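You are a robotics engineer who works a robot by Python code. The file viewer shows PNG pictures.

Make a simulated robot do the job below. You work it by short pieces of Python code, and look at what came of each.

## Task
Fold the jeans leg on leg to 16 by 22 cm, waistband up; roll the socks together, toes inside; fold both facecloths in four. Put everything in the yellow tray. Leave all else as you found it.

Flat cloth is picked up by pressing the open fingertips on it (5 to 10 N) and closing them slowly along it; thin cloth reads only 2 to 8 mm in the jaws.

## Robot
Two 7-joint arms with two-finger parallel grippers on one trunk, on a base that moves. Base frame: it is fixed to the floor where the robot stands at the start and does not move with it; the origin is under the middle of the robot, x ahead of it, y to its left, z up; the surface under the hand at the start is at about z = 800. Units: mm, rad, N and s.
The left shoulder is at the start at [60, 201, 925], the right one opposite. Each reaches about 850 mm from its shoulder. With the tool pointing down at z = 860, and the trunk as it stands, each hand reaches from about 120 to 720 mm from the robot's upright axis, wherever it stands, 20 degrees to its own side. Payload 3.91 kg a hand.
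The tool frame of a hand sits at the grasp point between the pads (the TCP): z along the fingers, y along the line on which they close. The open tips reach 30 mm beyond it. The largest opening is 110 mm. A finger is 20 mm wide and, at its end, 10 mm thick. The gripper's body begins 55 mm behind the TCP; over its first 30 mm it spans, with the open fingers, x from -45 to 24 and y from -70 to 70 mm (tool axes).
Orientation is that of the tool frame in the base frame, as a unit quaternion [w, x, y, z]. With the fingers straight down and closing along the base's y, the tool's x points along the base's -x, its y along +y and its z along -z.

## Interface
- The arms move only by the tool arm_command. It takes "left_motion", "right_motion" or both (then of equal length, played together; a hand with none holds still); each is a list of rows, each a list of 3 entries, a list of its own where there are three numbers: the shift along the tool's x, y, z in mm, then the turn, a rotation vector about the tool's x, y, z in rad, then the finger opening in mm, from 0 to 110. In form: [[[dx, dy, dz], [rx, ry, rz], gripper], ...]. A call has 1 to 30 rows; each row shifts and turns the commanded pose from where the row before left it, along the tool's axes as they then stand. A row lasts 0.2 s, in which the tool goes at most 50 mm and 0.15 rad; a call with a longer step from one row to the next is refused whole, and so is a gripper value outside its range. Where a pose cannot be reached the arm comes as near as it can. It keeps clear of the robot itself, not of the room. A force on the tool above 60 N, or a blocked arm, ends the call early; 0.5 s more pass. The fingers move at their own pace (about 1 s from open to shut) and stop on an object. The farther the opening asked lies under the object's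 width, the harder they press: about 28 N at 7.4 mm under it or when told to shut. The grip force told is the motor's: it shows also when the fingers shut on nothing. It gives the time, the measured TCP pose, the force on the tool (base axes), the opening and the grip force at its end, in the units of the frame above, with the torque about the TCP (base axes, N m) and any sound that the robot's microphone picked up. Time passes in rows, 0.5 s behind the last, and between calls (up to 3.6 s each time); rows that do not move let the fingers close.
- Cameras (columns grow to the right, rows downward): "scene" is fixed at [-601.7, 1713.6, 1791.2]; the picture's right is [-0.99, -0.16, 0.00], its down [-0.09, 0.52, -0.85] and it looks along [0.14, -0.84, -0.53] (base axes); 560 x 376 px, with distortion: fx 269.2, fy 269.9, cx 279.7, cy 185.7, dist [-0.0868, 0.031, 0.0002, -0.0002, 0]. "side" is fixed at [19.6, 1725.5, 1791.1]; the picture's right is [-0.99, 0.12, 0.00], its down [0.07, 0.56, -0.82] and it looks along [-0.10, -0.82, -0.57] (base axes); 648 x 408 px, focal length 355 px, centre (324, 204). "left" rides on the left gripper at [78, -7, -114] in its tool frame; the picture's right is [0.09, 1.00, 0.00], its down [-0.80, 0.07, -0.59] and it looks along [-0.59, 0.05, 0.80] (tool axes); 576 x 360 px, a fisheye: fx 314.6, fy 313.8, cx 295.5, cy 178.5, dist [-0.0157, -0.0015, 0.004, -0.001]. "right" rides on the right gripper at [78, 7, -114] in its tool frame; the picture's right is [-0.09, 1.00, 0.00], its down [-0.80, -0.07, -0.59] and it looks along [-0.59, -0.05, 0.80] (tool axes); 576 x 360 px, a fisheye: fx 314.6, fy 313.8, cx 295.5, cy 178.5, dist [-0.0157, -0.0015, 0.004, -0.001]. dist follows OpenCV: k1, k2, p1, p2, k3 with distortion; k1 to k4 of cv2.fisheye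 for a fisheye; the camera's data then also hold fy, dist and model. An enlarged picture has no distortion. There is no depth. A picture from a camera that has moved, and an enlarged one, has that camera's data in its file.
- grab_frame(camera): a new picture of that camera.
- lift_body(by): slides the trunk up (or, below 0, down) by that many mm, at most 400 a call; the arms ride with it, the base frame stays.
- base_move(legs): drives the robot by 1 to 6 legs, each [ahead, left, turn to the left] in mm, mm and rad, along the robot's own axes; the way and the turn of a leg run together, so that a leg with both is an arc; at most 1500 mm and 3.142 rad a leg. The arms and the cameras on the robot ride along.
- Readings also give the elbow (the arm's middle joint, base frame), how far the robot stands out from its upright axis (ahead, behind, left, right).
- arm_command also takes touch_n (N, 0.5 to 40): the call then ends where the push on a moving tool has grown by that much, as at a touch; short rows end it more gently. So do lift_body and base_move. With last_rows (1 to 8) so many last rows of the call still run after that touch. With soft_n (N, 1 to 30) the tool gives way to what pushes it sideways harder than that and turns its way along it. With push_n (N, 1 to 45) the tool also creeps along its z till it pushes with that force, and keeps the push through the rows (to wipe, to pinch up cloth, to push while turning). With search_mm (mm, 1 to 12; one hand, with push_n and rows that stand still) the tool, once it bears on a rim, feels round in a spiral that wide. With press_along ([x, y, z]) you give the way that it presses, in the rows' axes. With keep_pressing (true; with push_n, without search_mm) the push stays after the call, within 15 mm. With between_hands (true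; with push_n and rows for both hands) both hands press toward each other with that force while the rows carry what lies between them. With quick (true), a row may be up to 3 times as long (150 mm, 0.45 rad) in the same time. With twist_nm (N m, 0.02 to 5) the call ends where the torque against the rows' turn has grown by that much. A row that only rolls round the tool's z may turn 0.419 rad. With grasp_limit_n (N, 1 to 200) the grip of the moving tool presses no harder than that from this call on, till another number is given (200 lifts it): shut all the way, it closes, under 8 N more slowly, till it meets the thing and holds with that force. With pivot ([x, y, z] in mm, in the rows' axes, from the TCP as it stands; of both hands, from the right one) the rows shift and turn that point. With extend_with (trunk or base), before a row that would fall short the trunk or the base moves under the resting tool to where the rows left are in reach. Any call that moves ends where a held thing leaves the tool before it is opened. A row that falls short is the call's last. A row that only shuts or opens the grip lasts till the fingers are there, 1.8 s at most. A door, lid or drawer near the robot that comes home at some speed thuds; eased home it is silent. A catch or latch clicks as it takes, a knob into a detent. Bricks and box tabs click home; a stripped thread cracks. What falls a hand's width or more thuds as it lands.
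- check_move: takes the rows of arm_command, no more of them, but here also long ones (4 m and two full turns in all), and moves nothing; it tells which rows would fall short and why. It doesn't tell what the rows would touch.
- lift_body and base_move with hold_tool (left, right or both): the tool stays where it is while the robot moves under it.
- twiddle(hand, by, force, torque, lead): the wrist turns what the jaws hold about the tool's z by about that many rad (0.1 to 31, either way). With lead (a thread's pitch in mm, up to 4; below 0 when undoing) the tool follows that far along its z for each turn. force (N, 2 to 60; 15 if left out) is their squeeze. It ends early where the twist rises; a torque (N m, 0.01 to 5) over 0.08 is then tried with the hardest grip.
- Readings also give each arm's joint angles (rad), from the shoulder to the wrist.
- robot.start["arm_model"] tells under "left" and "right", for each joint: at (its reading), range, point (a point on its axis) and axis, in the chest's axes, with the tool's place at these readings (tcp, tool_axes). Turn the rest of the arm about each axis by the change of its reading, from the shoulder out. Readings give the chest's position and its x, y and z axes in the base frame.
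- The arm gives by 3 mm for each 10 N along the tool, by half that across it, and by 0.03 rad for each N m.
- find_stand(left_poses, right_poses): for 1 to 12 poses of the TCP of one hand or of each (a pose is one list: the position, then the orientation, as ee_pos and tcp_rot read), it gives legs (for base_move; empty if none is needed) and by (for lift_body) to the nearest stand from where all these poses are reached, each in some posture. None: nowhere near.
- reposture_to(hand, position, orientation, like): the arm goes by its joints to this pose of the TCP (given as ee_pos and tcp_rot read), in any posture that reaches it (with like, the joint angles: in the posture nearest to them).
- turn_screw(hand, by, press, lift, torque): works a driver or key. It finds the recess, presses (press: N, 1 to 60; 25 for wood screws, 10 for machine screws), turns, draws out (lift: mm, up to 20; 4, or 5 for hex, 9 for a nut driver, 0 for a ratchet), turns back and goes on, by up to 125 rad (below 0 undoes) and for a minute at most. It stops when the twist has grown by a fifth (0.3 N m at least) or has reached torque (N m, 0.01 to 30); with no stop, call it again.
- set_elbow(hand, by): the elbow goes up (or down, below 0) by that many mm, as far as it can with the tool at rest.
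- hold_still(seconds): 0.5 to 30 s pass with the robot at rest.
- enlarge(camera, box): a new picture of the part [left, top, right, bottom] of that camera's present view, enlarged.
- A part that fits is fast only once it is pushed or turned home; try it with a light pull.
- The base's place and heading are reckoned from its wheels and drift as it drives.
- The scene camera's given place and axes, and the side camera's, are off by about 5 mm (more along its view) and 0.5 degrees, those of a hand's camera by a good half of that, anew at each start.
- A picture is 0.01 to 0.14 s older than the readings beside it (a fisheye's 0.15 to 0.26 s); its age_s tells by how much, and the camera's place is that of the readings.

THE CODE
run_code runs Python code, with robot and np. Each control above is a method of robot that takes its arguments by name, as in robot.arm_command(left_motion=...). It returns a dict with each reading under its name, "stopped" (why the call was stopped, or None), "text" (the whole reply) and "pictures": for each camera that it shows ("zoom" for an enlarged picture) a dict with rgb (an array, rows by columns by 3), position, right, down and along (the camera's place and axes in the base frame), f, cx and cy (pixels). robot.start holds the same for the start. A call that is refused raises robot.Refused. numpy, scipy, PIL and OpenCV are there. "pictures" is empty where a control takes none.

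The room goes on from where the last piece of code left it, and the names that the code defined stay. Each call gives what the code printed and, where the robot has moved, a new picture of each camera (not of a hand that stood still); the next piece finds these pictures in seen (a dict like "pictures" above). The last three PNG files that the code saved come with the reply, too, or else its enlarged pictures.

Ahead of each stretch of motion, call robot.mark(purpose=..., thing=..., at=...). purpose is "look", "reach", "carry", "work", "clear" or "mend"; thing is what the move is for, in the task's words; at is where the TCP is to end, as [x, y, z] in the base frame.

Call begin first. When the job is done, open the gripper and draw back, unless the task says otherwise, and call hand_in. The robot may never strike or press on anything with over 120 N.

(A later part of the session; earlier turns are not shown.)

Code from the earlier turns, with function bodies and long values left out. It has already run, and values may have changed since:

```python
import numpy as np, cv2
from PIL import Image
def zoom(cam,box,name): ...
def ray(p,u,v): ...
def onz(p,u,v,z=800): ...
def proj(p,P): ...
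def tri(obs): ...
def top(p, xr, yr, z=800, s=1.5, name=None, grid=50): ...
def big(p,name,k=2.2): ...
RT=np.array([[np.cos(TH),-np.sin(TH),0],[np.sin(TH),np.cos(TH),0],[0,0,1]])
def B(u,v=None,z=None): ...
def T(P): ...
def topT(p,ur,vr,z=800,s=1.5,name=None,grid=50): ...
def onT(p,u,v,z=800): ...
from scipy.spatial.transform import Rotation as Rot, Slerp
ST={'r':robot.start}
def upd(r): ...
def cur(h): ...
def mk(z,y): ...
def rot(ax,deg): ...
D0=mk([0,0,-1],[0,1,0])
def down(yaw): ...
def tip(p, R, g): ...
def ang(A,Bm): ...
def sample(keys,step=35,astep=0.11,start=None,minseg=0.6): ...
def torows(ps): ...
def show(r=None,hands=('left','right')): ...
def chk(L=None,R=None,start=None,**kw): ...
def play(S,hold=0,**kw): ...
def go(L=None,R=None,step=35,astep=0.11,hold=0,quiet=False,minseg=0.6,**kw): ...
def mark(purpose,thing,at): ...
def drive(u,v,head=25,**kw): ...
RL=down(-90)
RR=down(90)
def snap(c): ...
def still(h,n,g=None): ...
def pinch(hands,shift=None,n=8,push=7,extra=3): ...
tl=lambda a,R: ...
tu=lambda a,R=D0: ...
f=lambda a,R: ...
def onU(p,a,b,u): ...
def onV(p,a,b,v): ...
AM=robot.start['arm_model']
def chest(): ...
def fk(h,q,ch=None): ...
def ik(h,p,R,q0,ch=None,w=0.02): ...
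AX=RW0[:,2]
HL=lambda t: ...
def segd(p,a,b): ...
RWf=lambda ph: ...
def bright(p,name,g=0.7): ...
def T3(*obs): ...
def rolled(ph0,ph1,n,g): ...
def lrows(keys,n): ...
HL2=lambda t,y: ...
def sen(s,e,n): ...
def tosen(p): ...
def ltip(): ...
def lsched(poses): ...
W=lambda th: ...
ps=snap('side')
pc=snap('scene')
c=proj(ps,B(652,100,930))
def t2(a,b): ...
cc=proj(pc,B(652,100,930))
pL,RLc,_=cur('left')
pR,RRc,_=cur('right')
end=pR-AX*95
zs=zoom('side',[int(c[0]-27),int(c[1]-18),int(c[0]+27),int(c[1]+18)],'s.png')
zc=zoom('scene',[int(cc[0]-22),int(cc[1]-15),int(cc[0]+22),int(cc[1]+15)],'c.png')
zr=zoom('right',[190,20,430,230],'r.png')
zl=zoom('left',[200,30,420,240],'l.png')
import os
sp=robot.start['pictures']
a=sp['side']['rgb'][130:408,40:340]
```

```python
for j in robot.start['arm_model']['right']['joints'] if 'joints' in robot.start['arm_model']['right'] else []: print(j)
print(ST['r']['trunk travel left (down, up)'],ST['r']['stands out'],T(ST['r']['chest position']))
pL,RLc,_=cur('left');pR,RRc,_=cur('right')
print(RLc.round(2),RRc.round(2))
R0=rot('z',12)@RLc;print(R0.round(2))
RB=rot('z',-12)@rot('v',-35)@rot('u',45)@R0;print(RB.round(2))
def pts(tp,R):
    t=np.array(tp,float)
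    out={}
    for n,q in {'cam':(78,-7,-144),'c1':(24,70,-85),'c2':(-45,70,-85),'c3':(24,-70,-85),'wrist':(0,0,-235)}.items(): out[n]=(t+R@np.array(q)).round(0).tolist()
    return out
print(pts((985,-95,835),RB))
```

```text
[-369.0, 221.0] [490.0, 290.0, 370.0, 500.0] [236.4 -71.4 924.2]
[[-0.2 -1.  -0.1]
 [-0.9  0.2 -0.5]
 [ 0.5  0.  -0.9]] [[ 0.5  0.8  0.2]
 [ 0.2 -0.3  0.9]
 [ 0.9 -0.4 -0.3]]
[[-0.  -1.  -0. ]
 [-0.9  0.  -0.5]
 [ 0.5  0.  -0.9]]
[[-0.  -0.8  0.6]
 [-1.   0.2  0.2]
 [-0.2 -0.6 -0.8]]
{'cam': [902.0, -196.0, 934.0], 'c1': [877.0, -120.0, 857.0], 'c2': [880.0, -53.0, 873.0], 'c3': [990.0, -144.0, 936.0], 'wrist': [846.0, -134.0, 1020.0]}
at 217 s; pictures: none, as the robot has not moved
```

```python
print(AM['right']['range'])
def simpath(h,keys,q0=None,start=None,ch=None,verbose=True,step=35):
    S=sample({h:keys},step,start={h:start} if start else None)[h]
    q=np.array(ST['r'][h+'_joint angles'] if q0 is None else q0);out=[]
    for i,(p,R,g) in enumerate(S):
        q,e,a,P=ik(h,B(p),RT@R,q,ch)
        out.append((q,e,a,[T(x) for x in P]))
        if verbose and (i%max(1,len(S)//6)==0 or i==len(S)-1): print(i,np.round(q,2).tolist(),round(e,1),round(a,3),'elbow',T(P[3]).round(0),'wrist',T(P[5]).round(0))
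    return out
for nm,Rp in [('D0',D0),('RR',RR),('RL',RL)]:
    print(nm,round(ang(RRc,Rp),2));o=simpath('right',[tip((520,-270,930),Rp,45)])
keysL=[tip((740,10,948),rot('z',-12)@rot('v',-22)@rot('u',22)@R0,9.5),tip((850,-70,940),RB,9.5),tip((930,-92,900),RB,9.5),tip((995,-95,868),RB,9.5)]
o=simpath('left',keysL)
chk(L=keysL+[tip((985,-95,835),RB,9.5)],R=[tip((560,-200,960),D0,45)]*5);
```

```text
[[-2.25147, 2.25147], [-1.46608, 2.05949], [-2.56563, 2.56563], [0.03491, 2.6529], [-2.86234, 2.86234], [-2.00713, 2.00713], [-3.00197, 3.00197]]
D0 2.41
0 [-0.25, 1.08, 1.02, 1.45, -0.12, 0.43, 2.62] 0.0 0.0 elbow [ 420. -481. 1099.] wrist [ 587. -218. 1079.]
3 [-0.19, 1.11, 1.1, 1.37, -0.2, 0.75, 2.39] 0.0 0.0 elbow [ 421. -497. 1085.] wrist [ 608. -247. 1092.]
6 [-0.17, 1.11, 1.13, 1.3, -0.27, 1.05, 2.17] 0.0 0.0 elbow [ 421. -501. 1082.] wrist [ 624. -265. 1110.]
9 [-0.18, 1.1, 1.15, 1.24, -0.35, 1.29, 1.95] 0.0 0.0 elbow [ 420. -499. 1087.] wrist [ 630. -273. 1129.]
12 [-0.19, 1.07, 1.16, 1.23, -0.45, 1.48, 1.73] 0.0 0.0 elbow [ 414. -498. 1096.] wrist [ 624. -273. 1146.]
15 [-0.19, 1.02, 1.17, 1.28, -0.56, 1.6, 1.51] 0.0 0.0 elbow [ 404. -502. 1108.] wrist [ 606. -270. 1160.]
18 [-0.16, 0.96, 1.19, 1.38, -0.69, 1.66, 1.29] 0.0 0.0 elbow [ 388. -512. 1121.] wrist [ 576. -267. 1167.]
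21 [-0.1, 0.88, 1.23, 1.54, -0.83, 1.67, 1.09] 0.0 0.0 elbow [ 366. -528. 1134.] wrist [ 536. -268. 1167.]
22 [-0.07, 0.86, 1.25, 1.6, -0.88, 1.66, 1.02] 0.0 0.0 elbow [ 357. -535. 1138.] wrist [ 520. -270. 1165.]
RR 2.61
0 [-0.25, 1.08, 1.02, 1.45, -0.12, 0.43, 2.62] 0.0 0.0 elbow [ 420. -481. 1099.] wrist [ 587. -218. 1079.]
4 [-0.35, 0.77, 0.74, 1.68, 0.08, 0.23, 2.99] 0.0 0.0 elbow [ 347. -474. 1180.] wrist [ 526. -234. 1092.]
8 [-0.95, 0.51, -0.06, 1.8, 0.72, 0.3, 2.99] 0.0 0.0 elbow [ 248. -391. 1248.] wrist [ 484. -238. 1113.]
12 [-1.85, 1.17, -1.6, 1.85, 1.57, 1.18, 2.99] 5.0 0.053 elbow [ 175. -123. 1151.] wrist [ 461. -245. 1128.]
16 [-1.8, 1.24, -1.72, 1.99, 1.57, 1.32, 2.99] 33.0 0.319 elbow [ 193. -110. 1133.] wrist [ 443. -295. 1112.]
20 [-1.52, 1.66, -2.2, 1.96, 1.48, 2.0, 2.99] 71.0 0.491 elbow [ 305.  -84. 1010.] wrist [ 441. -333. 1141.]
24 [-1.43, 1.69, -2.26, 1.98, 1.23, 2.0, 2.99] 98.5 0.626 elbow [ 332.  -97. 1002.] wrist [ 436. -357. 1140.]
RL 1.38
0 [-0.25, 1.08, 1.02, 1.45, -0.12, 0.43, 2.62] 0.0 0.0 elbow [ 420. -481. 1099.] wrist [ 587. -218. 1079.]
2 [-0.24, 0.98, 0.98, 1.45, -0.17, 0.65, 2.62] 0.0 0.0 elbow [ 397. -491. 1125.] wrist [ 584. -242. 1106.]
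4 [-0.24, 0.89, 0.94, 1.44, -0.22, 0.86, 2.6] 0.0 0.0 elbow [ 377. -495. 1145.] wrist [ 580. -259. 1129.]
6 [-0.24, 0.82, 0.9, 1.44, -0.29, 1.04, 2.56] 0.0 0.0 elbow [ 359. -496. 1161.] wrist [ 572. -268. 1148.]
8 [-0.25, 0.76, 0.87, 1.46, -0.36, 1.2, 2.51] 0.0 0.0 elbow [ 343. -495. 1174.] wrist [ 562. -273. 1162.]
10 [-0.27, 0.7, 0.84, 1.5, -0.45, 1.32, 2.45] 0.0 0.0 elbow [ 327. -493. 1186.] wrist [ 548. -273. 1169.]
12 [-0.28, 0.65, 0.81, 1.56, -0.55, 1.42, 2.4] 0.0 0.0 elbow [ 311. -492. 1197.] wrist [ 530. -271. 1168.]
13 [-0.28, 0.62, 0.79, 1.6, -0.6, 1.45, 2.37] 0.0 0.0 elbow [ 303. -491. 1202.] wrist [ 520. -270. 1165.]
0 [0.43, 0.08, -0.42, 1.54, 0.2, 1.57, 0.92] 0.0 0.0 elbow [ 397.   96. 1238.] wrist [ 675.  204. 1146.]
2 [0.33, -0.01, -0.32, 1.63, 0.1, 1.32, 1.09] 0.0 0.0 elbow [ 367.   97. 1243.] wrist [ 665.  147. 1163.]
4 [0.24, -0.04, -0.21, 1.71, -0.06, 1.07, 1.29] 0.0 0.0 elbow [ 358.   99. 1243.] wrist [ 661.   85. 1167.]
6 [0.14, 0.02, -0.11, 1.74, -0.36, 0.88, 1.64] 0.0 0.0 elbow [ 377.   95. 1242.] wrist [ 668.   15. 1161.]
8 [-0.03, 0.18, -0.1, 1.69, -0.76, 0.82, 2.1] 0.0 0.0 elbow [ 426.   67. 1237.] wrist [ 691.  -67. 1143.]
10 [-0.1, 0.38, -0.15, 1.54, -0.94, 0.82, 2.3] 0.0 0.0 elbow [ 476.   26. 1224.] wrist [ 733. -117. 1118.]
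12 [-0.02, 0.58, -0.13, 1.32, -0.9, 0.79, 2.24] 0.0 0.0 elbow [ 530.   -3. 1191.] wrist [ 794. -131. 1084.]
14 [0.07, 0.78, -0.09, 1.05, -0.85, 0.8, 2.13] 0.0 0.0 elbow [ 579.  -21. 1144.] wrist [ 856. -134. 1053.]
32 rows: every row is in reach
at 217 s; pictures: scene, side
```

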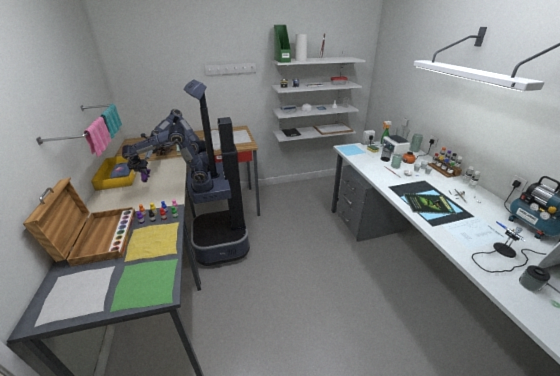

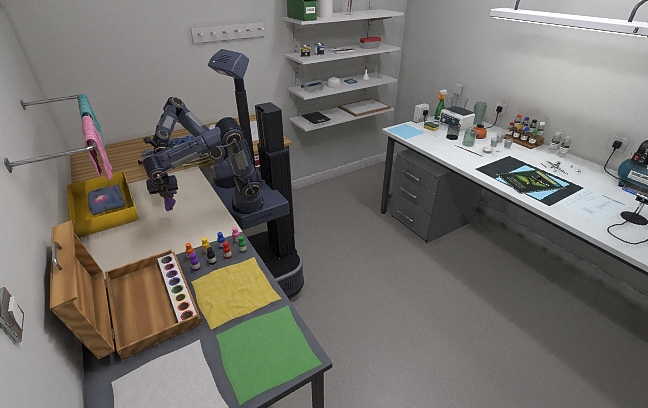

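```python
for h in ['left','right']:
    q=ST['r'][h+'_joint angles'];a,b,P=fk(h,q);print(h,np.round(q,2),T(a),cur(h)[0],[T(x).round(0).tolist() for x in P])
print(ST['r']['chest position'],ST['r']['chest axes'],ST['r']['robot x, y, heading'])
```

```text
left [-0.   0.2 -0.   1.6  0.1  1.4  1.4] [ 637.  -178.4  967.1] [653.8 108.5 965.9] [[299.0, -58.0, 773.0], [322.0, -8.0, 925.0], [358.0, 11.0, 1017.0], [441.0, 57.0, 1234.0], [523.0, 6.0, 1206.0], [696.0, -101.0, 1147.0], [676.0, -127.0, 1086.0]]
right [0.7 0.7 1.4 2.1 0.1 0.3 2.6] [ 554.9 -291.4 1013.8] [ 627.6  -28.6 1013.4] [[175.0, -323.0, 773.0], [151.0, -373.0, 924.0], [165.0, -452.0, 986.0], [196.0, -637.0, 1130.0], [273.0, -576.0, 1114.0], [438.0, -446.0, 1079.0], [478.0, -393.0, 1057.0]]
[244.4, 35.2, 924.2] [[0.9068, 0.4216, -0.0016], [-0.4216, 0.9068, 0.0], [0.0015, 0.0007, 1.0]] [244.2, 35.2, 0.435]
at 217 s; pictures: none, as the robot has not moved
```

```python
def simpath(h,keys,q0=None,start=None,ch=None,verbose=True,step=35,nshow=6):
    S=sample({h:keys},step,start={h:start} if start else None)[h]
    q=np.array(ST['r'][h+'_joint angles'] if q0 is None else q0);out=[]
    for i,(p,R,g) in enumerate(S):
        q,e,a,P=ik(h,p,R,q,ch)
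        out.append((q,e,a,P))
        if verbose and (i%max(1,len(S)//nshow)==0 or i==len(S)-1): print(i,np.round(q,2).tolist(),round(e,1),round(a,3),'elbow',P[3].round(0),'wrist',P[5].round(0))
    return out
for nm,keys in [('D0',[tip((560,-250,930),D0,45)]),('RR',[tip((580,-200,950),down(-20),45),tip((560,-250,930),RR,45)])]:
    print(nm);o=simpath('right',keys)
o=simpath('left',keysL+[tip((985,-95,835),RB,9.5)],nshow=9)
```

```text
D0
0 [0.72, 0.65, 1.42, 2.06, 0.05, 0.29, 2.56] 0.0 0.0 elbow [ 448. -493. 1131.] wrist [ 587. -218. 1079.]
3 [0.79, 0.71, 1.47, 1.96, -0.06, 0.63, 2.37] 0.0 0.0 elbow [ 449. -509. 1112.] wrist [ 614. -245. 1092.]
6 [0.8, 0.74, 1.5, 1.87, -0.16, 0.94, 2.18] 0.0 0.0 elbow [ 453. -513. 1103.] wrist [ 635. -260. 1110.]
9 [0.78, 0.75, 1.53, 1.79, -0.26, 1.2, 1.99] 0.0 0.0 elbow [ 457. -511. 1101.] wrist [ 646. -265. 1129.]
12 [0.77, 0.74, 1.56, 1.76, -0.37, 1.4, 1.8] 0.0 0.0 elbow [ 459. -508. 1104.] wrist [ 646. -262. 1146.]
15 [0.77, 0.72, 1.6, 1.77, -0.49, 1.56, 1.59] 0.0 0.0 elbow [ 455. -507. 1109.] wrist [ 634. -256. 1160.]
18 [0.81, 0.7, 1.68, 1.83, -0.62, 1.66, 1.39] 0.0 0.0 elbow [ 444. -510. 1114.] wrist [ 609. -251. 1167.]
21 [0.89, 0.69, 1.81, 1.93, -0.77, 1.73, 1.18] 0.0 0.0 elbow [ 430. -520. 1112.] wrist [ 574. -249. 1167.]
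22 [0.93, 0.69, 1.86, 1.97, -0.82, 1.75, 1.11] 0.0 0.0 elbow [ 424. -525. 1109.] wrist [ 560. -250. 1165.]
RR
0 [0.72, 0.65, 1.42, 2.06, 0.05, 0.29, 2.56] 0.0 0.0 elbow [ 448. -493. 1131.] wrist [ 587. -218. 1079.]
6 [0.8, 0.67, 1.49, 1.85, -0.16, 0.97, 2.22] 0.0 0.0 elbow [ 440. -506. 1122.] wrist [ 631. -259. 1125.]
12 [0.73, 0.64, 1.52, 1.74, -0.39, 1.42, 1.88] 0.0 0.0 elbow [ 445. -493. 1133.] wrist [ 636. -249. 1167.]
18 [0.67, 0.58, 1.57, 1.8, -0.66, 1.64, 1.52] 0.0 0.0 elbow [ 439. -478. 1151.] wrist [ 596. -210. 1186.]
24 [0.75, 0.68, 1.75, 1.89, -0.81, 1.76, 1.02] 0.0 0.0 elbow [ 451. -500. 1121.] wrist [ 573. -219. 1179.]
30 [0.78, 0.86, 1.91, 1.94, -0.9, 1.91, 0.46] 0.0 0.0 elbow [ 476. -520. 1069.] wrist [ 566. -239. 1172.]
36 [0.79, 0.97, 1.99, 1.97, -0.94, 2.0, -0.14] 0.0 0.0 elbow [ 491. -525. 1037.] wrist [ 561. -250. 1166.]
37 [0.79, 0.97, 1.99, 1.97, -0.94, 2.0, -0.25] 0.0 0.0 elbow [ 491. -525. 1036.] wrist [ 560. -250. 1165.]
0 [-0.04, 0.25, -0.03, 1.63, 0.15, 1.37, 1.35] 0.0 0.0 elbow [ 378.  238. 1234.] wrist [ 675.  204. 1146.]
1 [-0.1, 0.23, -0.01, 1.65, 0.09, 1.27, 1.42] 0.0 0.0 elbow [ 373.  234. 1236.] wrist [ 669.  176. 1156.]
2 [-0.17, 0.23, 0.0, 1.66, 0.01, 1.18, 1.51] 0.0 0.0 elbow [ 373.  229. 1238.] wrist [ 665.  147. 1163.]
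3 [-0.24, 0.25, 0.01, 1.66, -0.09, 1.09, 1.61] 0.0 0.0 elbow [ 377.  222. 1239.] wrist [ 662.  116. 1167.]
4 [-0.32, 0.28, 0.01, 1.65, -0.2, 1.0, 1.71] 0.0 0.0 elbow [ 385.  212. 1240.] wrist [ 661.   85. 1167.]
5 [-0.4, 0.33, -0.01, 1.64, -0.32, 0.93, 1.83] 0.0 0.0 elbow [ 395.  198. 1240.] wrist [ 661.   54. 1165.]
6 [-0.51, 0.4, -0.05, 1.59, -0.46, 0.91, 1.99] 0.0 0.0 elbow [ 411.  174. 1239.] wrist [ 668.   15. 1161.]
7 [-0.61, 0.5, -0.11, 1.52, -0.58, 0.91, 2.14] 0.0 0.0 elbow [ 429.  143. 1235.] wrist [ 678.  -27. 1154.]
8 [-0.69, 0.61, -0.17, 1.42, -0.68, 0.92, 2.25] 0.0 0.0 elbow [ 446.  107. 1226.] wrist [ 691.  -67. 1143.]
9 [-0.74, 0.73, -0.22, 1.32, -0.75, 0.94, 2.33] 0.0 0.0 elbow [ 462.   72. 1213.] wrist [ 707. -102. 1129.]
10 [-0.72, 0.83, -0.22, 1.19, -0.75, 0.95, 2.32] 0.0 0.0 elbow [ 483.   53. 1195.] wrist [ 733. -117. 1118.]
11 [-0.67, 0.93, -0.21, 1.06, -0.73, 0.96, 2.28] 0.0 0.0 elbow [ 508.   39. 1172.] wrist [ 763. -126. 1101.]
12 [-0.62, 1.04, -0.19, 0.91, -0.72, 0.97, 2.23] 0.0 0.0 elbow [ 532.   29. 1143.] wrist [ 794. -131. 1084.]
13 [-0.55, 1.18, -0.16, 0.65, -0.69, 1.03, 2.13] 0.0 0.0 elbow [ 562.   18. 1100.] wrist [ 833. -133. 1070.]
14 [-0.51, 1.3, -0.14, 0.47, -0.67, 1.07, 2.07] 0.0 0.0 elbow [ 579.   11. 1064.] wrist [ 856. -134. 1053.]
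15 [-0.52, 1.27, -0.17, 0.64, -0.7, 0.96, 2.16] 0.0 0.0 elbow [ 575.   12. 1074.] wrist [ 846. -134. 1020.]
at 217 s; pictures: none, as the robot has not moved
```

```python
keysL=[tip((720,25,950),rot('z',-12)@rot('v',-22)@rot('u',20)@R0,9.5),tip((850,-70,942),RB,9.5),tip((935,-90,905),RB,9.5),tip((992,-95,872),RB,9.5)]
def slerp(Ra,Rb,t): return Slerp([0,1],Rot.from_matrix([Ra,Rb]))(t).as_matrix()
keysR=[tip((610,-120,990),slerp(RRc,D0,.28),10),tip((580,-230,960),slerp(RRc,D0,.62),25),tip((565,-275,945),slerp(RRc,D0,.84),40),tip((560,-290,940),D0,45)]
S=sample({'left':keysL,'right':keysR})
for (p,R,g) in S['left'][::2]:
    t=p+30*R[:,2];print(t.round(0),pts(t,R))
mark('carry','socks',keysL[-1][0])
r=go(L=keysL,R=keysR)
c=proj(ps,B(960,-95,850));zs=zoom('side',[int(c[0]-36),int(c[1]-24),int(c[0]+36),int(c[1]+24)],'s.png');bright(zs,'s.png',0.6)
cc=proj(pc,B(960,-95,850));zc=zoom('scene',[int(cc[0]-27),int(cc[1]-18),int(cc[0]+27),int(cc[1]+18)],'c.png');bright(zc,'c.png',0.6)
pl=snap('left');big(pl,'l.png')
```

```text
[651.  94. 940.] {'cam': [658.0, 93.0, 1103.0], 'c1': [587.0, 128.0, 1026.0], 'c2': [600.0, 188.0, 993.0], 'c3': [723.0, 98.0, 1025.0], 'wrist': [675.0, 204.0, 1146.0]}
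[669.  73. 944.] {'cam': [653.0, 58.0, 1107.0], 'c1': [593.0, 98.0, 1023.0], 'c2': [608.0, 160.0, 997.0], 'c3': [729.0, 71.0, 1040.0], 'wrist': [661.0, 165.0, 1161.0]}
[692.  50. 948.] {'cam': [653.0, 21.0, 1105.0], 'c1': [604.0, 68.0, 1017.0], 'c2': [622.0, 132.0, 999.0], 'c3': [737.0, 41.0, 1051.0], 'wrist': [651.0, 123.0, 1168.0]}
[718.  27. 950.] {'cam': [658.0, -16.0, 1096.0], 'c1': [621.0, 37.0, 1006.0], 'c2': [639.0, 103.0, 996.0], 'c3': [749.0, 10.0, 1057.0], 'wrist': [644.0, 80.0, 1166.0]}
[747.  -0. 950.] {'cam': [678.0, -59.0, 1086.0], 'c1': [645.0, 0.0, 998.0], 'c2': [661.0, 67.0, 995.0], 'c3': [770.0, -26.0, 1057.0], 'wrist': [653.0, 30.0, 1163.0]}
[782. -31. 948.] {'cam': [707.0, -105.0, 1073.0], 'c1': [677.0, -40.0, 988.0], 'c2': [689.0, 28.0, 992.0], 'c3': [798.0, -64.0, 1054.0], 'wrist': [670.0, -25.0, 1154.0]}
[820. -57. 945.] {'cam': [739.0, -146.0, 1056.0], 'c1': [713.0, -75.0, 975.0], 'c2': [720.0, -8.0, 986.0], 'c3': [829.0, -99.0, 1049.0], 'wrist': [692.0, -76.0, 1141.0]}
[856. -72. 941.] {'cam': [773.0, -173.0, 1040.0], 'c1': [748.0, -97.0, 962.0], 'c2': [751.0, -30.0, 979.0], 'c3': [861.0, -122.0, 1042.0], 'wrist': [717.0, -111.0, 1126.0]}
[892. -82. 927.] {'cam': [809.0, -183.0, 1027.0], 'c1': [784.0, -107.0, 949.0], 'c2': [787.0, -40.0, 965.0], 'c3': [896.0, -132.0, 1029.0], 'wrist': [752.0, -121.0, 1113.0]}
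[927. -89. 909.] {'cam': [844.0, -190.0, 1008.0], 'c1': [819.0, -114.0, 931.0], 'c2': [822.0, -47.0, 947.0], 'c3': [932.0, -138.0, 1010.0], 'wrist': [788.0, -128.0, 1095.0]}
[960. -93. 891.] {'cam': [877.0, -194.0, 991.0], 'c1': [852.0, -118.0, 913.0], 'c2': [855.0, -51.0, 929.0], 'c3': [965.0, -142.0, 993.0], 'wrist': [821.0, -132.0, 1077.0]}
[992. -95. 872.] {'cam': [909.0, -196.0, 971.0], 'c1': [884.0, -120.0, 894.0], 'c2': [887.0, -53.0, 910.0], 'c3': [997.0, -144.0, 973.0], 'wrist': [853.0, -134.0, 1057.0]}
t 222.2 stopped None
  left tip [993.1 -95.1 873.4] z [0.6, 0.16, -0.79] y [-0.8, 0.17, -0.57] F [ 0.5 -0.3 -0.3] w 12.5 gf 12.1 elbow [ 576.7   15.8 1073. ] q [-0.51, 1.27, -0.11, 0.51, -0.71, 1.07, 2.09]
  right tip [ 560.2 -290.7  939.2] z [-0.0, 0.0, -1.0] y [0.01, 1.0, 0.0] F [ 0.  -0.7  0.1] w 44.8 gf 0.0 elbow [ 376.2 -537.3 1119. ] q [1.15, 0.63, 1.95, 1.96, -0.79, 1.75, 0.94]
at 223 s; pictures: scene, right, left, side, s.png, c.png, l.png
```

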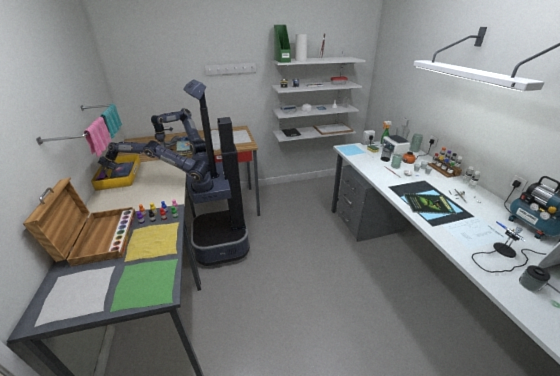

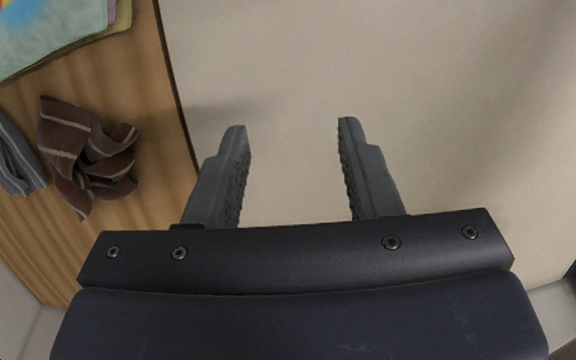

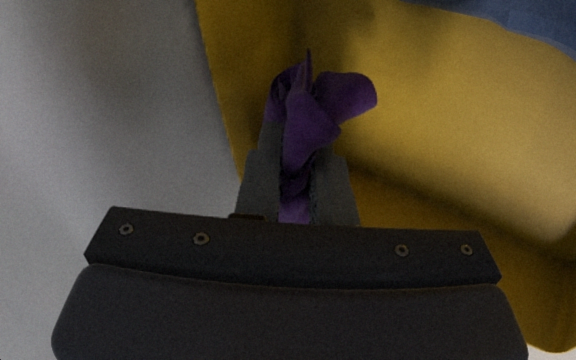

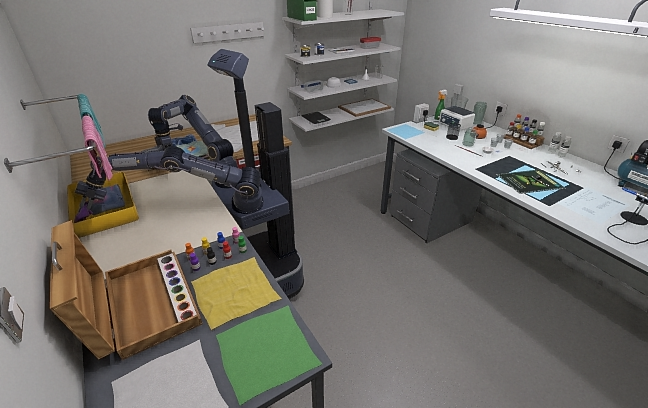

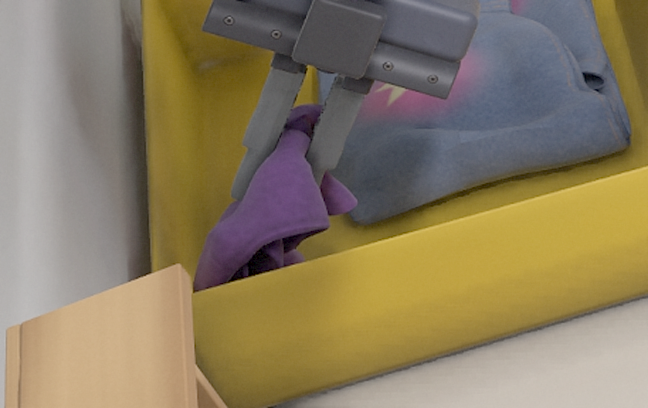

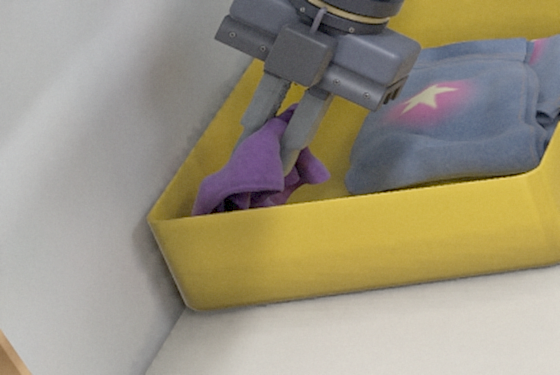

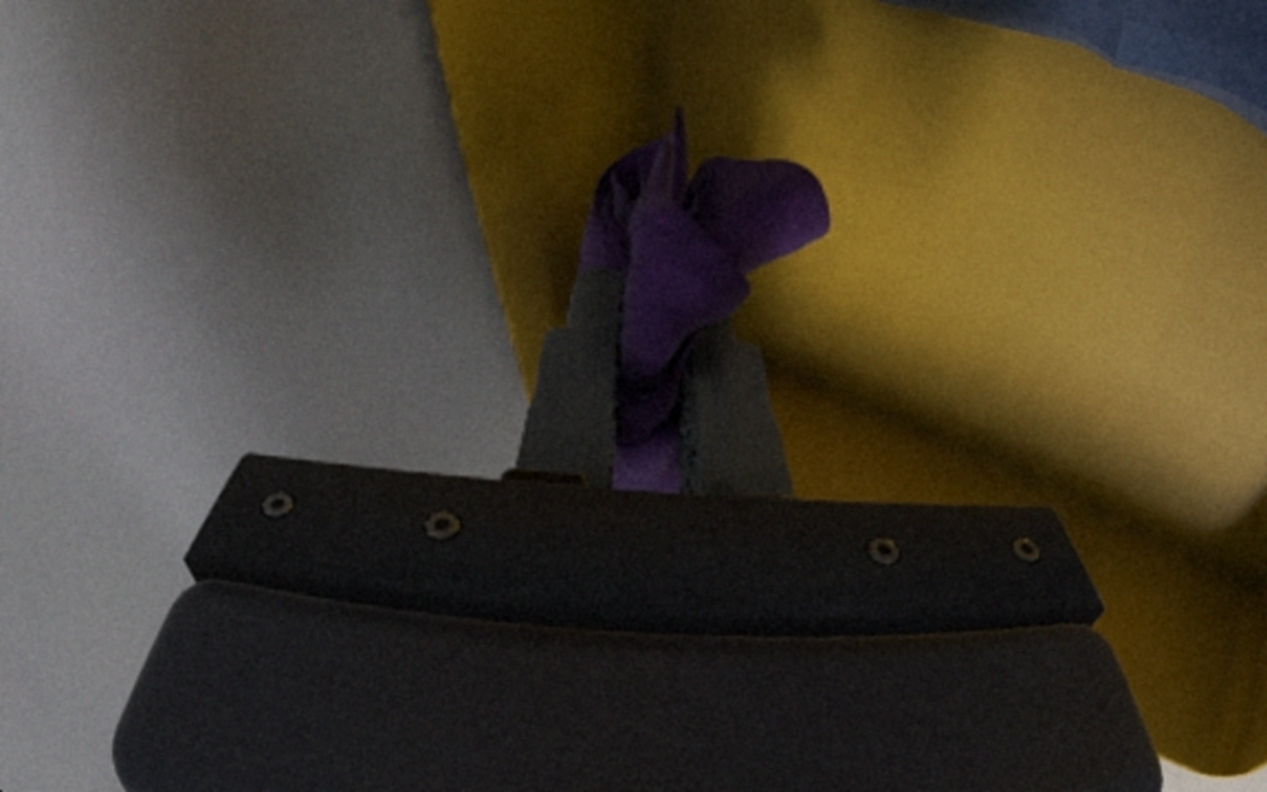

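```python
RB2=rot('z',-8)@rot('v',-44)@rot('u',45)@R0
for t,R in [((992,-101,848),slerp(RB,RB2,.6)),((980,-101,828),RB2)]: print(pts(t,R))
keys=[tip((992,-101,848),slerp(RB,RB2,.6),9.5),tip((982,-101,828),RB2,9.5)]
mark('carry','socks',keys[-1][0])
r=go(L=keys,step=12)
zs=zoom('side',[int(c[0]-36),int(c[1]-24),int(c[0]+36),int(c[1]+24)],'s.png');bright(zs,'s.png',0.6)
zc=zoom('scene',[int(cc[0]-27),int(cc[1]-18),int(cc[0]+27),int(cc[1]+18)],'c.png');bright(zc,'c.png',0.6)
zl=zoom('left',[170,0,450,240],'l.png');bright(zl,'l.png',0.45)
```

```text
{'cam': [904.0, -204.0, 941.0], 'c1': [884.0, -130.0, 860.0], 'c2': [883.0, -63.0, 875.0], 'c3': [990.0, -149.0, 950.0], 'wrist': [838.0, -143.0, 1020.0]}
{'cam': [890.0, -205.0, 917.0], 'c1': [872.0, -133.0, 834.0], 'c2': [868.0, -66.0, 848.0], 'c3': [973.0, -148.0, 930.0], 'wrist': [817.0, -146.0, 991.0]}
t 224.8 stopped None
  left tip [982.6 -99.3 827.6] z [0.69, 0.2, -0.69] y [-0.72, 0.1, -0.69] F [ 0.5 -0.4 -0.3] w 12.5 gf 11.8 elbow [ 558.    -3.1 1091. ] q [-0.6, 1.24, -0.29, 0.84, -0.84, 0.78, 2.5]
at 225 s; pictures: scene, left, side, s.png, c.png, l.png
```

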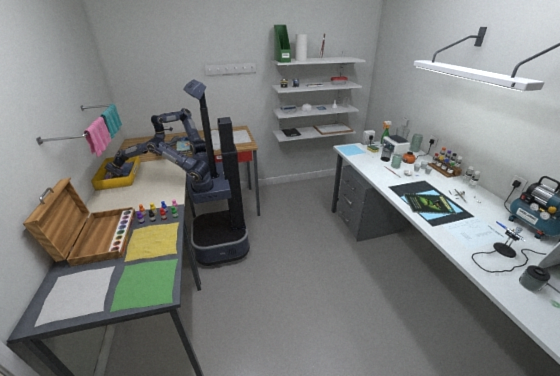

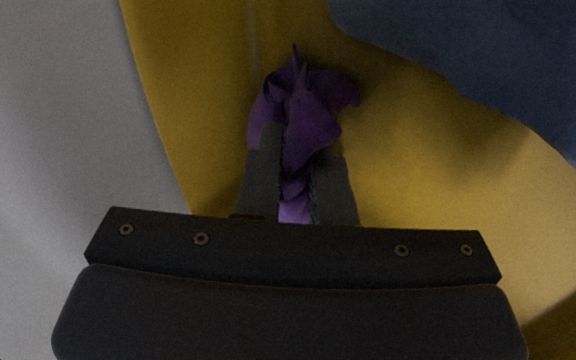

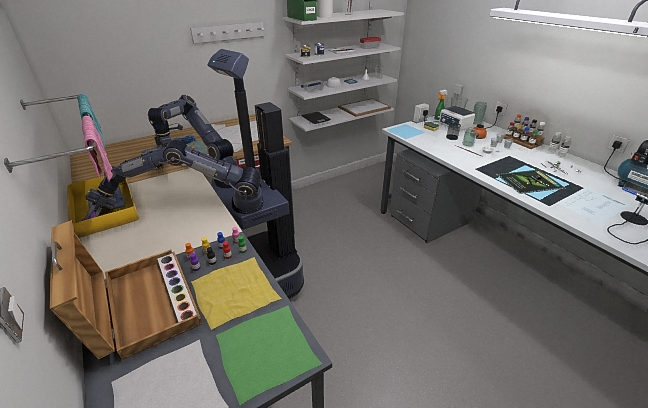

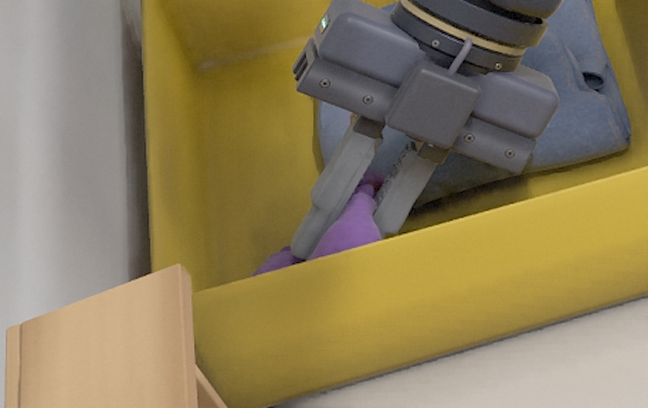

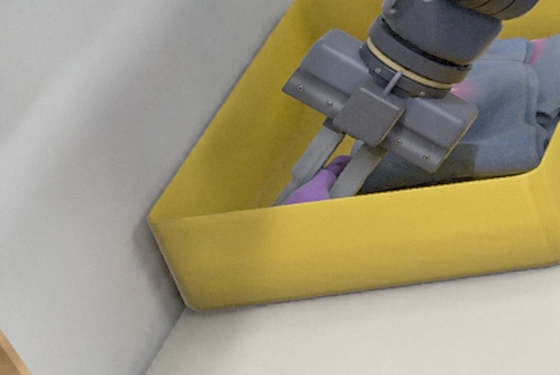

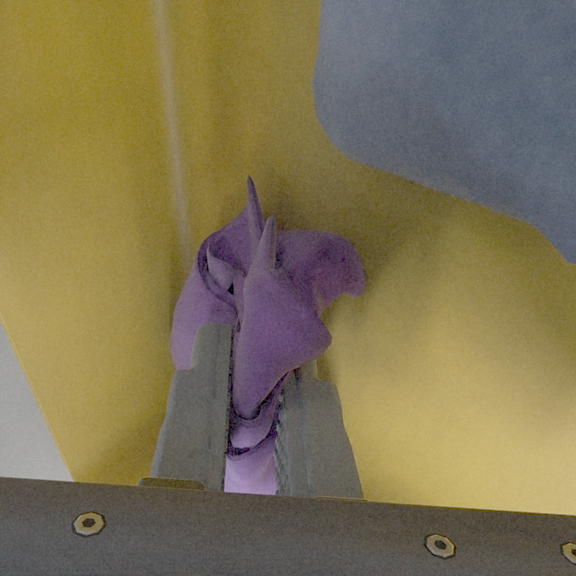

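```python
p,R,_=cur('left');zt=R[:,2]
keys=[(p-zt*1,R,27),(p-zt*22,R,30),(p-zt*75+np.array([0,0,6]),R,30)]
mark('clear','socks',keys[-1][0])
r=go(L=keys,step=[6,9,18],minseg=3)
zs=zoom('side',[int(c[0]-36),int(c[1]-24),int(c[0]+36),int(c[1]+24)],'s.png');bright(zs,'s.png',0.6)
zl=zoom('left',[190,0,410,190],'l.png');bright(zl,'l.png',0.5)
```

```text
t 233.1 stopped None
  left tip [ 929.9 -113.4  886.4] z [0.69, 0.19, -0.69] y [-0.72, 0.1, -0.69] F [ 0.9 -0.5 -0.4] w 29.5 gf 0.0 elbow [ 516.2    4.3 1147. ] q [-0.72, 1.06, -0.28, 1.03, -0.87, 0.84, 2.56]
at 233 s; pictures: scene, left, side, s.png, l.png
```

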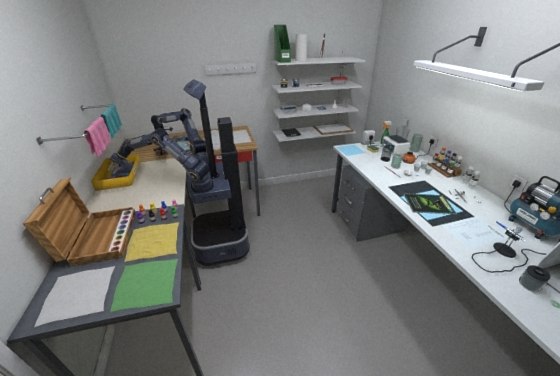

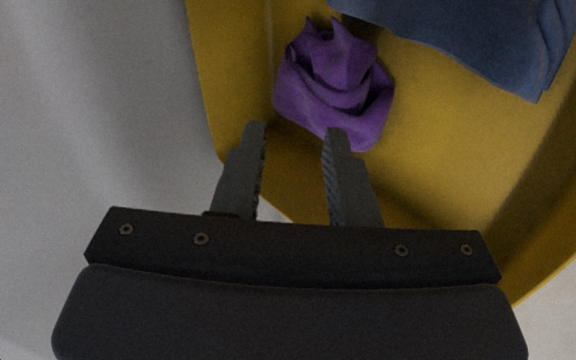

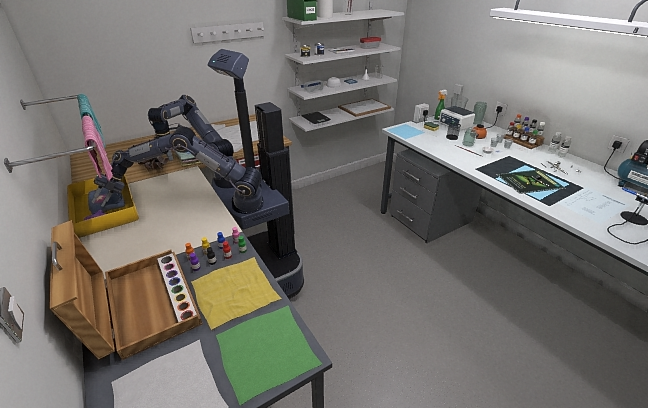

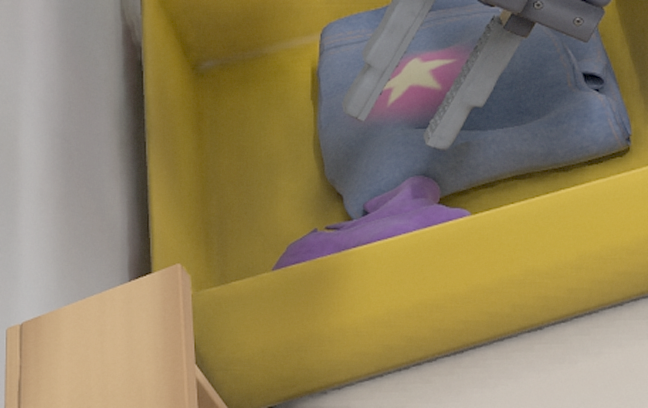

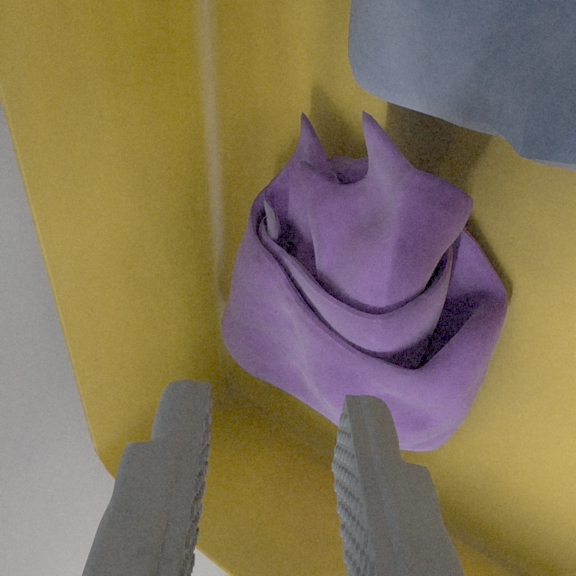

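```python
print(T(zl['position']))
zl2=zoom('left',[255,5,405,155],'l.png');bright(zl2,'l.png',0.5)
cc=proj(pc,B(985,-100,830));zc=zoom('scene',[int(cc[0]-15),int(cc[1]-12),int(cc[0]+21),int(cc[1]+12)],'c.png');bright(zc,'c.png',0.6)
c2=proj(ps,B(985,-100,830));zs2=zoom('side',[int(c2[0]-15),int(c2[1]-10),int(c2[0]+21),int(c2[1]+14)],'s.png');bright(zs2,'s.png',0.6)
for n,(x,y) in {'pt1':(303,113),'pt2':(365,112),'toe corner':(472,205),'toe root':(385,315),'mid edge':(385,350),'outer edge':(405,368),'near side':(510,295),'far side':(220,330),'left near':(430,450),'far top':(255,205)}.items():
    print(n,[onT(zl,x,y,z).round(0).tolist() for z in (805,820,835)])
print('toe corner tri',T3((zl,472,205),(zs,438-19,183-20)))
```

```text
[ 839.9 -218.9  973.1]
pt1 [[996.0, -146.0, 805.0], [982.0, -152.0, 820.0], [968.0, -159.0, 835.0]]
pt2 [[972.0, -151.0, 805.0], [960.0, -157.0, 820.0], [949.0, -163.0, 835.0]]
toe corner [[934.0, -137.0, 805.0], [925.0, -144.0, 820.0], [917.0, -151.0, 835.0]]
toe root [[957.0, -93.0, 805.0], [947.0, -104.0, 820.0], [936.0, -115.0, 835.0]]
mid edge [[956.0, -80.0, 805.0], [945.0, -92.0, 820.0], [935.0, -105.0, 835.0]]
outer edge [[947.0, -77.0, 805.0], [937.0, -90.0, 820.0], [928.0, -102.0, 835.0]]
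near side [[916.0, -117.0, 805.0], [910.0, -126.0, 820.0], [903.0, -135.0, 835.0]]
far side [[1043.0, -49.0, 805.0], [1025.0, -64.0, 820.0], [1007.0, -79.0, 835.0]]
left near [[931.0, -49.0, 805.0], [923.0, -64.0, 820.0], [915.0, -79.0, 835.0]]
far top [[1018.0, -111.0, 805.0], [1002.0, -121.0, 820.0], [987.0, -130.0, 835.0]]
toe corner tri ([919.0, -150.0, 832.0], [0.9, 0.9])
at 234 s; pictures: l.png, c.png, s.png
```

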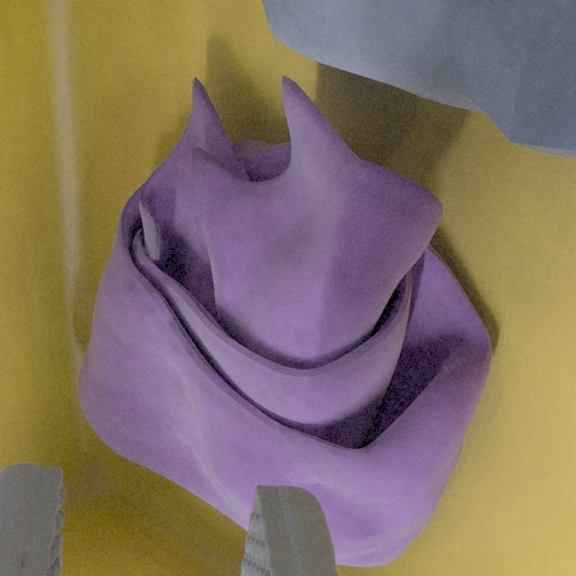

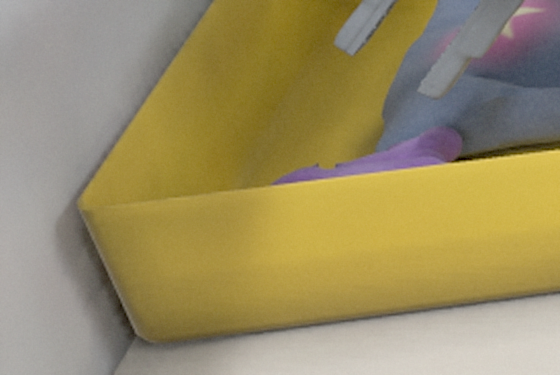

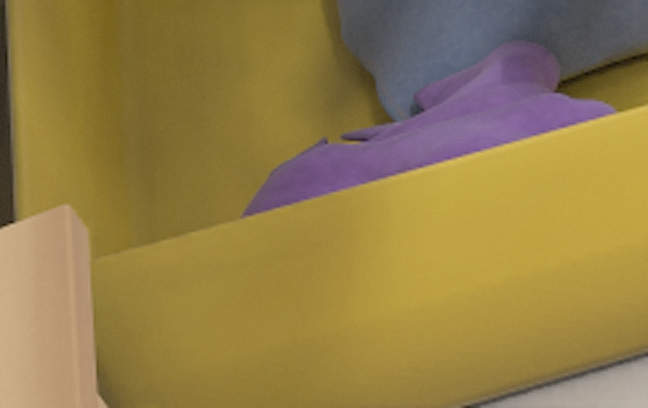

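View /tmp/socks.png

```text
The path /tmp/socks.png does not exist. Please provide a valid path.
```

```python
print(os.getcwd());L_=sorted(os.listdir('pics'));print(len(L_),L_[:400])
```

```text
/workdir/runs/start0
1048 ['000_left.json', '000_left.png', '000_right.json', '000_right.png', '000_scene.json', '000_scene.png', '000_side.json', '000_side.png', '001_left.json', '001_left.png', '001_right.json', '001_right.png', '001_scene.json', '001_scene.png', '001_side.json', '001_side.png', '002_zoom.json', '002_zoom.png', '003_zoom.json', '003_zoom.png', '004_zoom.json', '004_zoom.png', '005_zoom.json', '005_zoom.png', '006_zoom.json', '006_zoom.png', '007_zoom.json', '007_zoom.png', '008_zoom.json', '008_zoom.png', '009_zoom.json', '009_zoom.png', '010_zoom.json', '010_zoom.png', '011_zoom.json', '011_zoom.png', '012_zoom.json', '012_zoom.png', '013_zoom.json', '013_zoom.png', '014_zoom.json', '014_zoom.png', '015_zoom.json', '015_zoom.png', '016_zoom.json', '016_zoom.png', '017_zoom.json', '017_zoom.png', '018_zoom.json', '018_zoom.png', '019_zoom.json', '019_zoom.png', '020_zoom.json', '020_zoom.png', '021_zoom.json', '021_zoom.png', '022_zoom.json', '022_zoom.png', '023_zoom.json', '023_zoom.png', '024_zoom.json', '024_zoom.png', '025_zoom.json', '025_zoom.png', '026_zoom.json', '026_zoom.png', '027_zoom.json', '027_zoom.png', '028_zoom.json', '028_zoom.png', '029_zoom.json', '029_zoom.png', '030_zoom.json', '030_zoom.png', '031_zoom.json', '031_zoom.png', '032_zoom.json', '032_zoom.png', '033_zoom.json', '033_zoom.png', '034_zoom.json', '034_zoom.png', '035_zoom.json', '035_zoom.png', '036_zoom.json', '036_zoom.png', '037_zoom.json', '037_zoom.png', '038_zoom.json', '038_zoom.png', '039_zoom.json', '039_zoom.png', '040_zoom.json', '040_zoom.png', '042_left.json',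 '042_left.png', '042_right.json', '042_right.png', '042_scene.json', '042_scene.png', '042_side.json', '042_side.png', '043_zoom.json', '043_zoom.png', '044_zoom.json', '044_zoom.png', '045_zoom.json', '045_zoom.png', '046_zoom.json', '046_zoom.png', '047_zoom.json', '047_zoom.png', '048_zoom.json', '048_zoom.png', '050_left.json', '050_left.png', '050_right.json', '050_right.png', '050_scene.json', '050_scene.png', '050_side.json', '050_side.png', '052_left.json', '052_left.png', '053_right.json', '053_right.png', '054_left.json', '054_left.png', '054_right.json', '054_right.png', '054_scene.json', '054_scene.png', '054_side.json', '054_side.png', '057_left.json', '057_left.png', '057_right.json', '057_right.png', '057_scene.json', '057_scene.png', '057_side.json', '057_side.png', '059_left.json', '059_left.png', '059_right.json', '059_right.png', '059_scene.json', '059_scene.png', '059_side.json', '059_side.png', '061_left.json', '061_left.png', '062_right.json', '062_right.png', '063_zoom.json', '063_zoom.png', '064_left.json', '064_left.png', '064_right.json', '064_right.png', '064_scene.json', '064_scene.png', '064_side.json', '064_side.png', '066_zoom.json', '066_zoom.png', '067_zoom.json', '067_zoom.png', '068_left.json', '068_left.png', '068_right.json', '068_right.png', '068_scene.json', '068_scene.png', '068_side.json', '068_side.png', '070_zoom.json', '070_zoom.png', '071_zoom.json', '071_zoom.png', '072_left.json', '072_left.png', '072_right.json', '072_right.png', '072_scene.json', '072_scene.png', '072_side.json', '072_side.png', '074_zoom.json', '074_zoom.png', '075_zoom.json', '075_zoom.png', '076_left.json', '076_left.png', '076_right.json', '076_right.png', '076_scene.json', '076_scene.png', '076_side.json', '076_side.png', '077_left.json', '077_left.png',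 '078_right.json', '078_right.png', '079_zoom.json', '079_zoom.png', '080_zoom.json', '080_zoom.png', '082_left.json', '082_left.png', '083_right.json', '083_right.png', '084_zoom.json', '084_zoom.png', '085_left.json', '085_left.png', '085_right.json', '085_right.png', '085_scene.json', '085_scene.png', '085_side.json', '085_side.png', '087_left.json', '087_left.png', '088_right.json', '088_right.png', '089_zoom.json', '089_zoom.png', '090_left.json', '090_left.png', '090_right.json', '090_right.png', '090_scene.json', '090_scene.png', '090_side.json', '090_side.png', '092_left.json', '092_left.png', '093_right.json', '093_right.png', '094_zoom.json', '094_zoom.png', '095_zoom.json', '095_zoom.png', '096_left.json', '096_left.png', '096_right.json', '096_right.png', '096_scene.json', '096_scene.png', '096_side.json', '096_side.png', '098_left.json', '098_left.png', '099_right.json', '099_right.png', '100_zoom.json', '100_zoom.png', '101_zoom.json', '101_zoom.png', '102_left.json', '102_left.png', '102_right.json', '102_right.png', '102_scene.json', '102_scene.png', '102_side.json', '102_side.png', '104_left.json', '104_left.png', '105_right.json', '105_right.png', '106_zoom.json', '106_zoom.png', '107_zoom.json', '107_zoom.png', '108_left.json', '108_left.png', '108_right.json', '108_right.png', '108_scene.json', '108_scene.png', '108_side.json', '108_side.png', '115_left.json', '115_left.png', '115_right.json', '115_right.png', '115_scene.json', '115_scene.png', '115_side.json', '115_side.png', '117_left.json', '117_left.png', '118_right.json', '118_right.png', '119_zoom.json', '119_zoom.png', '120_left.json', '120_left.png', '120_right.json', '120_right.png', '120_scene.json', '120_scene.png', '120_side.json', '120_side.png', '123_left.json', '123_left.png', '123_right.json',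 '123_right.png', '123_scene.json', '123_scene.png', '123_side.json', '123_side.png', '125_right.json', '125_right.png', '126_zoom.json', '126_zoom.png', '127_left.json', '127_left.png', '127_right.json', '127_right.png', '127_scene.json', '127_scene.png', '127_side.json', '127_side.png', '129_right.json', '129_right.png', '130_left.json', '130_left.png', '131_zoom.json', '131_zoom.png', '132_left.json', '132_left.png', '132_right.json', '132_right.png', '132_scene.json', '132_scene.png', '132_side.json', '132_side.png', '134_right.json', '134_right.png', '135_zoom.json', '135_zoom.png', '136_left.json', '136_left.png', '136_right.json', '136_right.png', '136_scene.json', '136_scene.png', '136_side.json', '136_side.png', '138_right.json', '138_right.png', '139_left.json', '139_left.png', '139_right.json', '139_right.png', '139_scene.json', '139_scene.png', '139_side.json', '139_side.png', '141_left.json', '141_left.png', '143_left.json', '143_left.png', '144_zoom.json', '144_zoom.png', '145_left.json', '145_left.png', '145_right.json', '145_right.png', '145_scene.json', '145_scene.png', '145_side.json', '145_side.png', '147_left.json', '147_left.png', '149_left.json', '149_left.png', '150_zoom.json', '150_zoom.png', '151_left.json', '151_left.png', '151_right.json', '151_right.png', '151_scene.json', '151_scene.png', '151_side.json', '151_side.png', '153_left.json', '153_left.png', '154_right.json', '154_right.png', '155_zoom.json', '155_zoom.png', '156_left.json', '156_left.png', '156_right.json', '156_right.png']
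at 234 s; pictures: none, as the robot has not moved
```

```python
from PIL import ImageDraw
fs=[x for x in L_ if x.endswith('.png')]
def purple(fn):
    a=np.asarray(Image.open('pics/'+fn).convert('RGB')).astype(int)
    return ((a[...,0]-a[...,1]>20)&(a[...,2]-a[...,1]>35)&(a[...,2]>a[...,0])).mean()
cand=[x for x in fs if ('zoom' in x or 'left' in x or 'right' in x) and purple(x)>0.03]
print(len(cand),cand)
sel=cand[:36]
W=Image.new('RGB',(6*260,6*175))
for i,x in enumerate(sel):
    im=Image.open('pics/'+x).convert('RGB');im.thumbnail((260,175));ImageDraw.Draw(im).text((3,3),x,fill=(255,0,0));W.paste(im,((i%6)*260,(i//6)*175))
W.save('a.png')
Image.open('socks.png').save('b.png')
```

```text
113 ['013_zoom.png', '022_zoom.png', '023_zoom.png', '025_zoom.png', '031_zoom.png', '035_zoom.png', '046_zoom.png', '052_left.png', '054_left.png', '057_left.png', '059_left.png', '061_left.png', '063_zoom.png', '064_left.png', '066_zoom.png', '067_zoom.png', '068_left.png', '070_zoom.png', '074_zoom.png', '092_left.png', '096_left.png', '198_left.png', '199_left.png', '228_left.png', '229_right.png', '230_left.png', '230_right.png', '233_left.png', '234_right.png', '235_left.png', '235_right.png', '237_left.png', '238_right.png', '240_left.png', '243_left.png', '245_left.png', '248_left.png', '250_left.png', '251_right.png', '253_left.png', '253_right.png', '256_left.png', '258_left.png', '259_left.png', '259_right.png', '261_left.png', '261_right.png', '267_zoom.png', '268_zoom.png', '270_zoom.png', '275_zoom.png', '276_zoom.png', '277_left.png', '279_zoom.png', '283_zoom.png', '284_zoom.png', '288_zoom.png', '289_zoom.png', '292_zoom.png', '293_zoom.png', '294_zoom.png', '298_zoom.png', '299_zoom.png', '300_zoom.png', '305_zoom.png', '309_zoom.png', '310_zoom.png', '311_zoom.png',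 '312_left.png', '316_zoom.png', '318_left.png', '320_zoom.png', '322_left.png', '322_right.png', '325_zoom.png', '327_zoom.png', '328_left.png', '328_right.png', '330_zoom.png', '332_zoom.png', '333_left.png', '333_right.png', '336_zoom.png', '338_zoom.png', '339_left.png', '339_right.png', '341_zoom.png', '342_zoom.png', '343_zoom.png', '344_left.png', '344_right.png', '347_zoom.png', '349_zoom.png', '350_left.png', '353_zoom.png', '355_zoom.png', '356_left.png', '358_zoom.png', '361_left.png', '363_zoom.png', '365_zoom.png', '366_left.png', '379_zoom.png', '380_zoom.png', '382_zoom.png', '383_zoom.png', '384_zoom.png', '387_zoom.png', '388_zoom.png', '391_zoom.png', '408_zoom.png', '410_zoom.png', '412_zoom.png']
at 234 s; pictures: a.png, b.png
```

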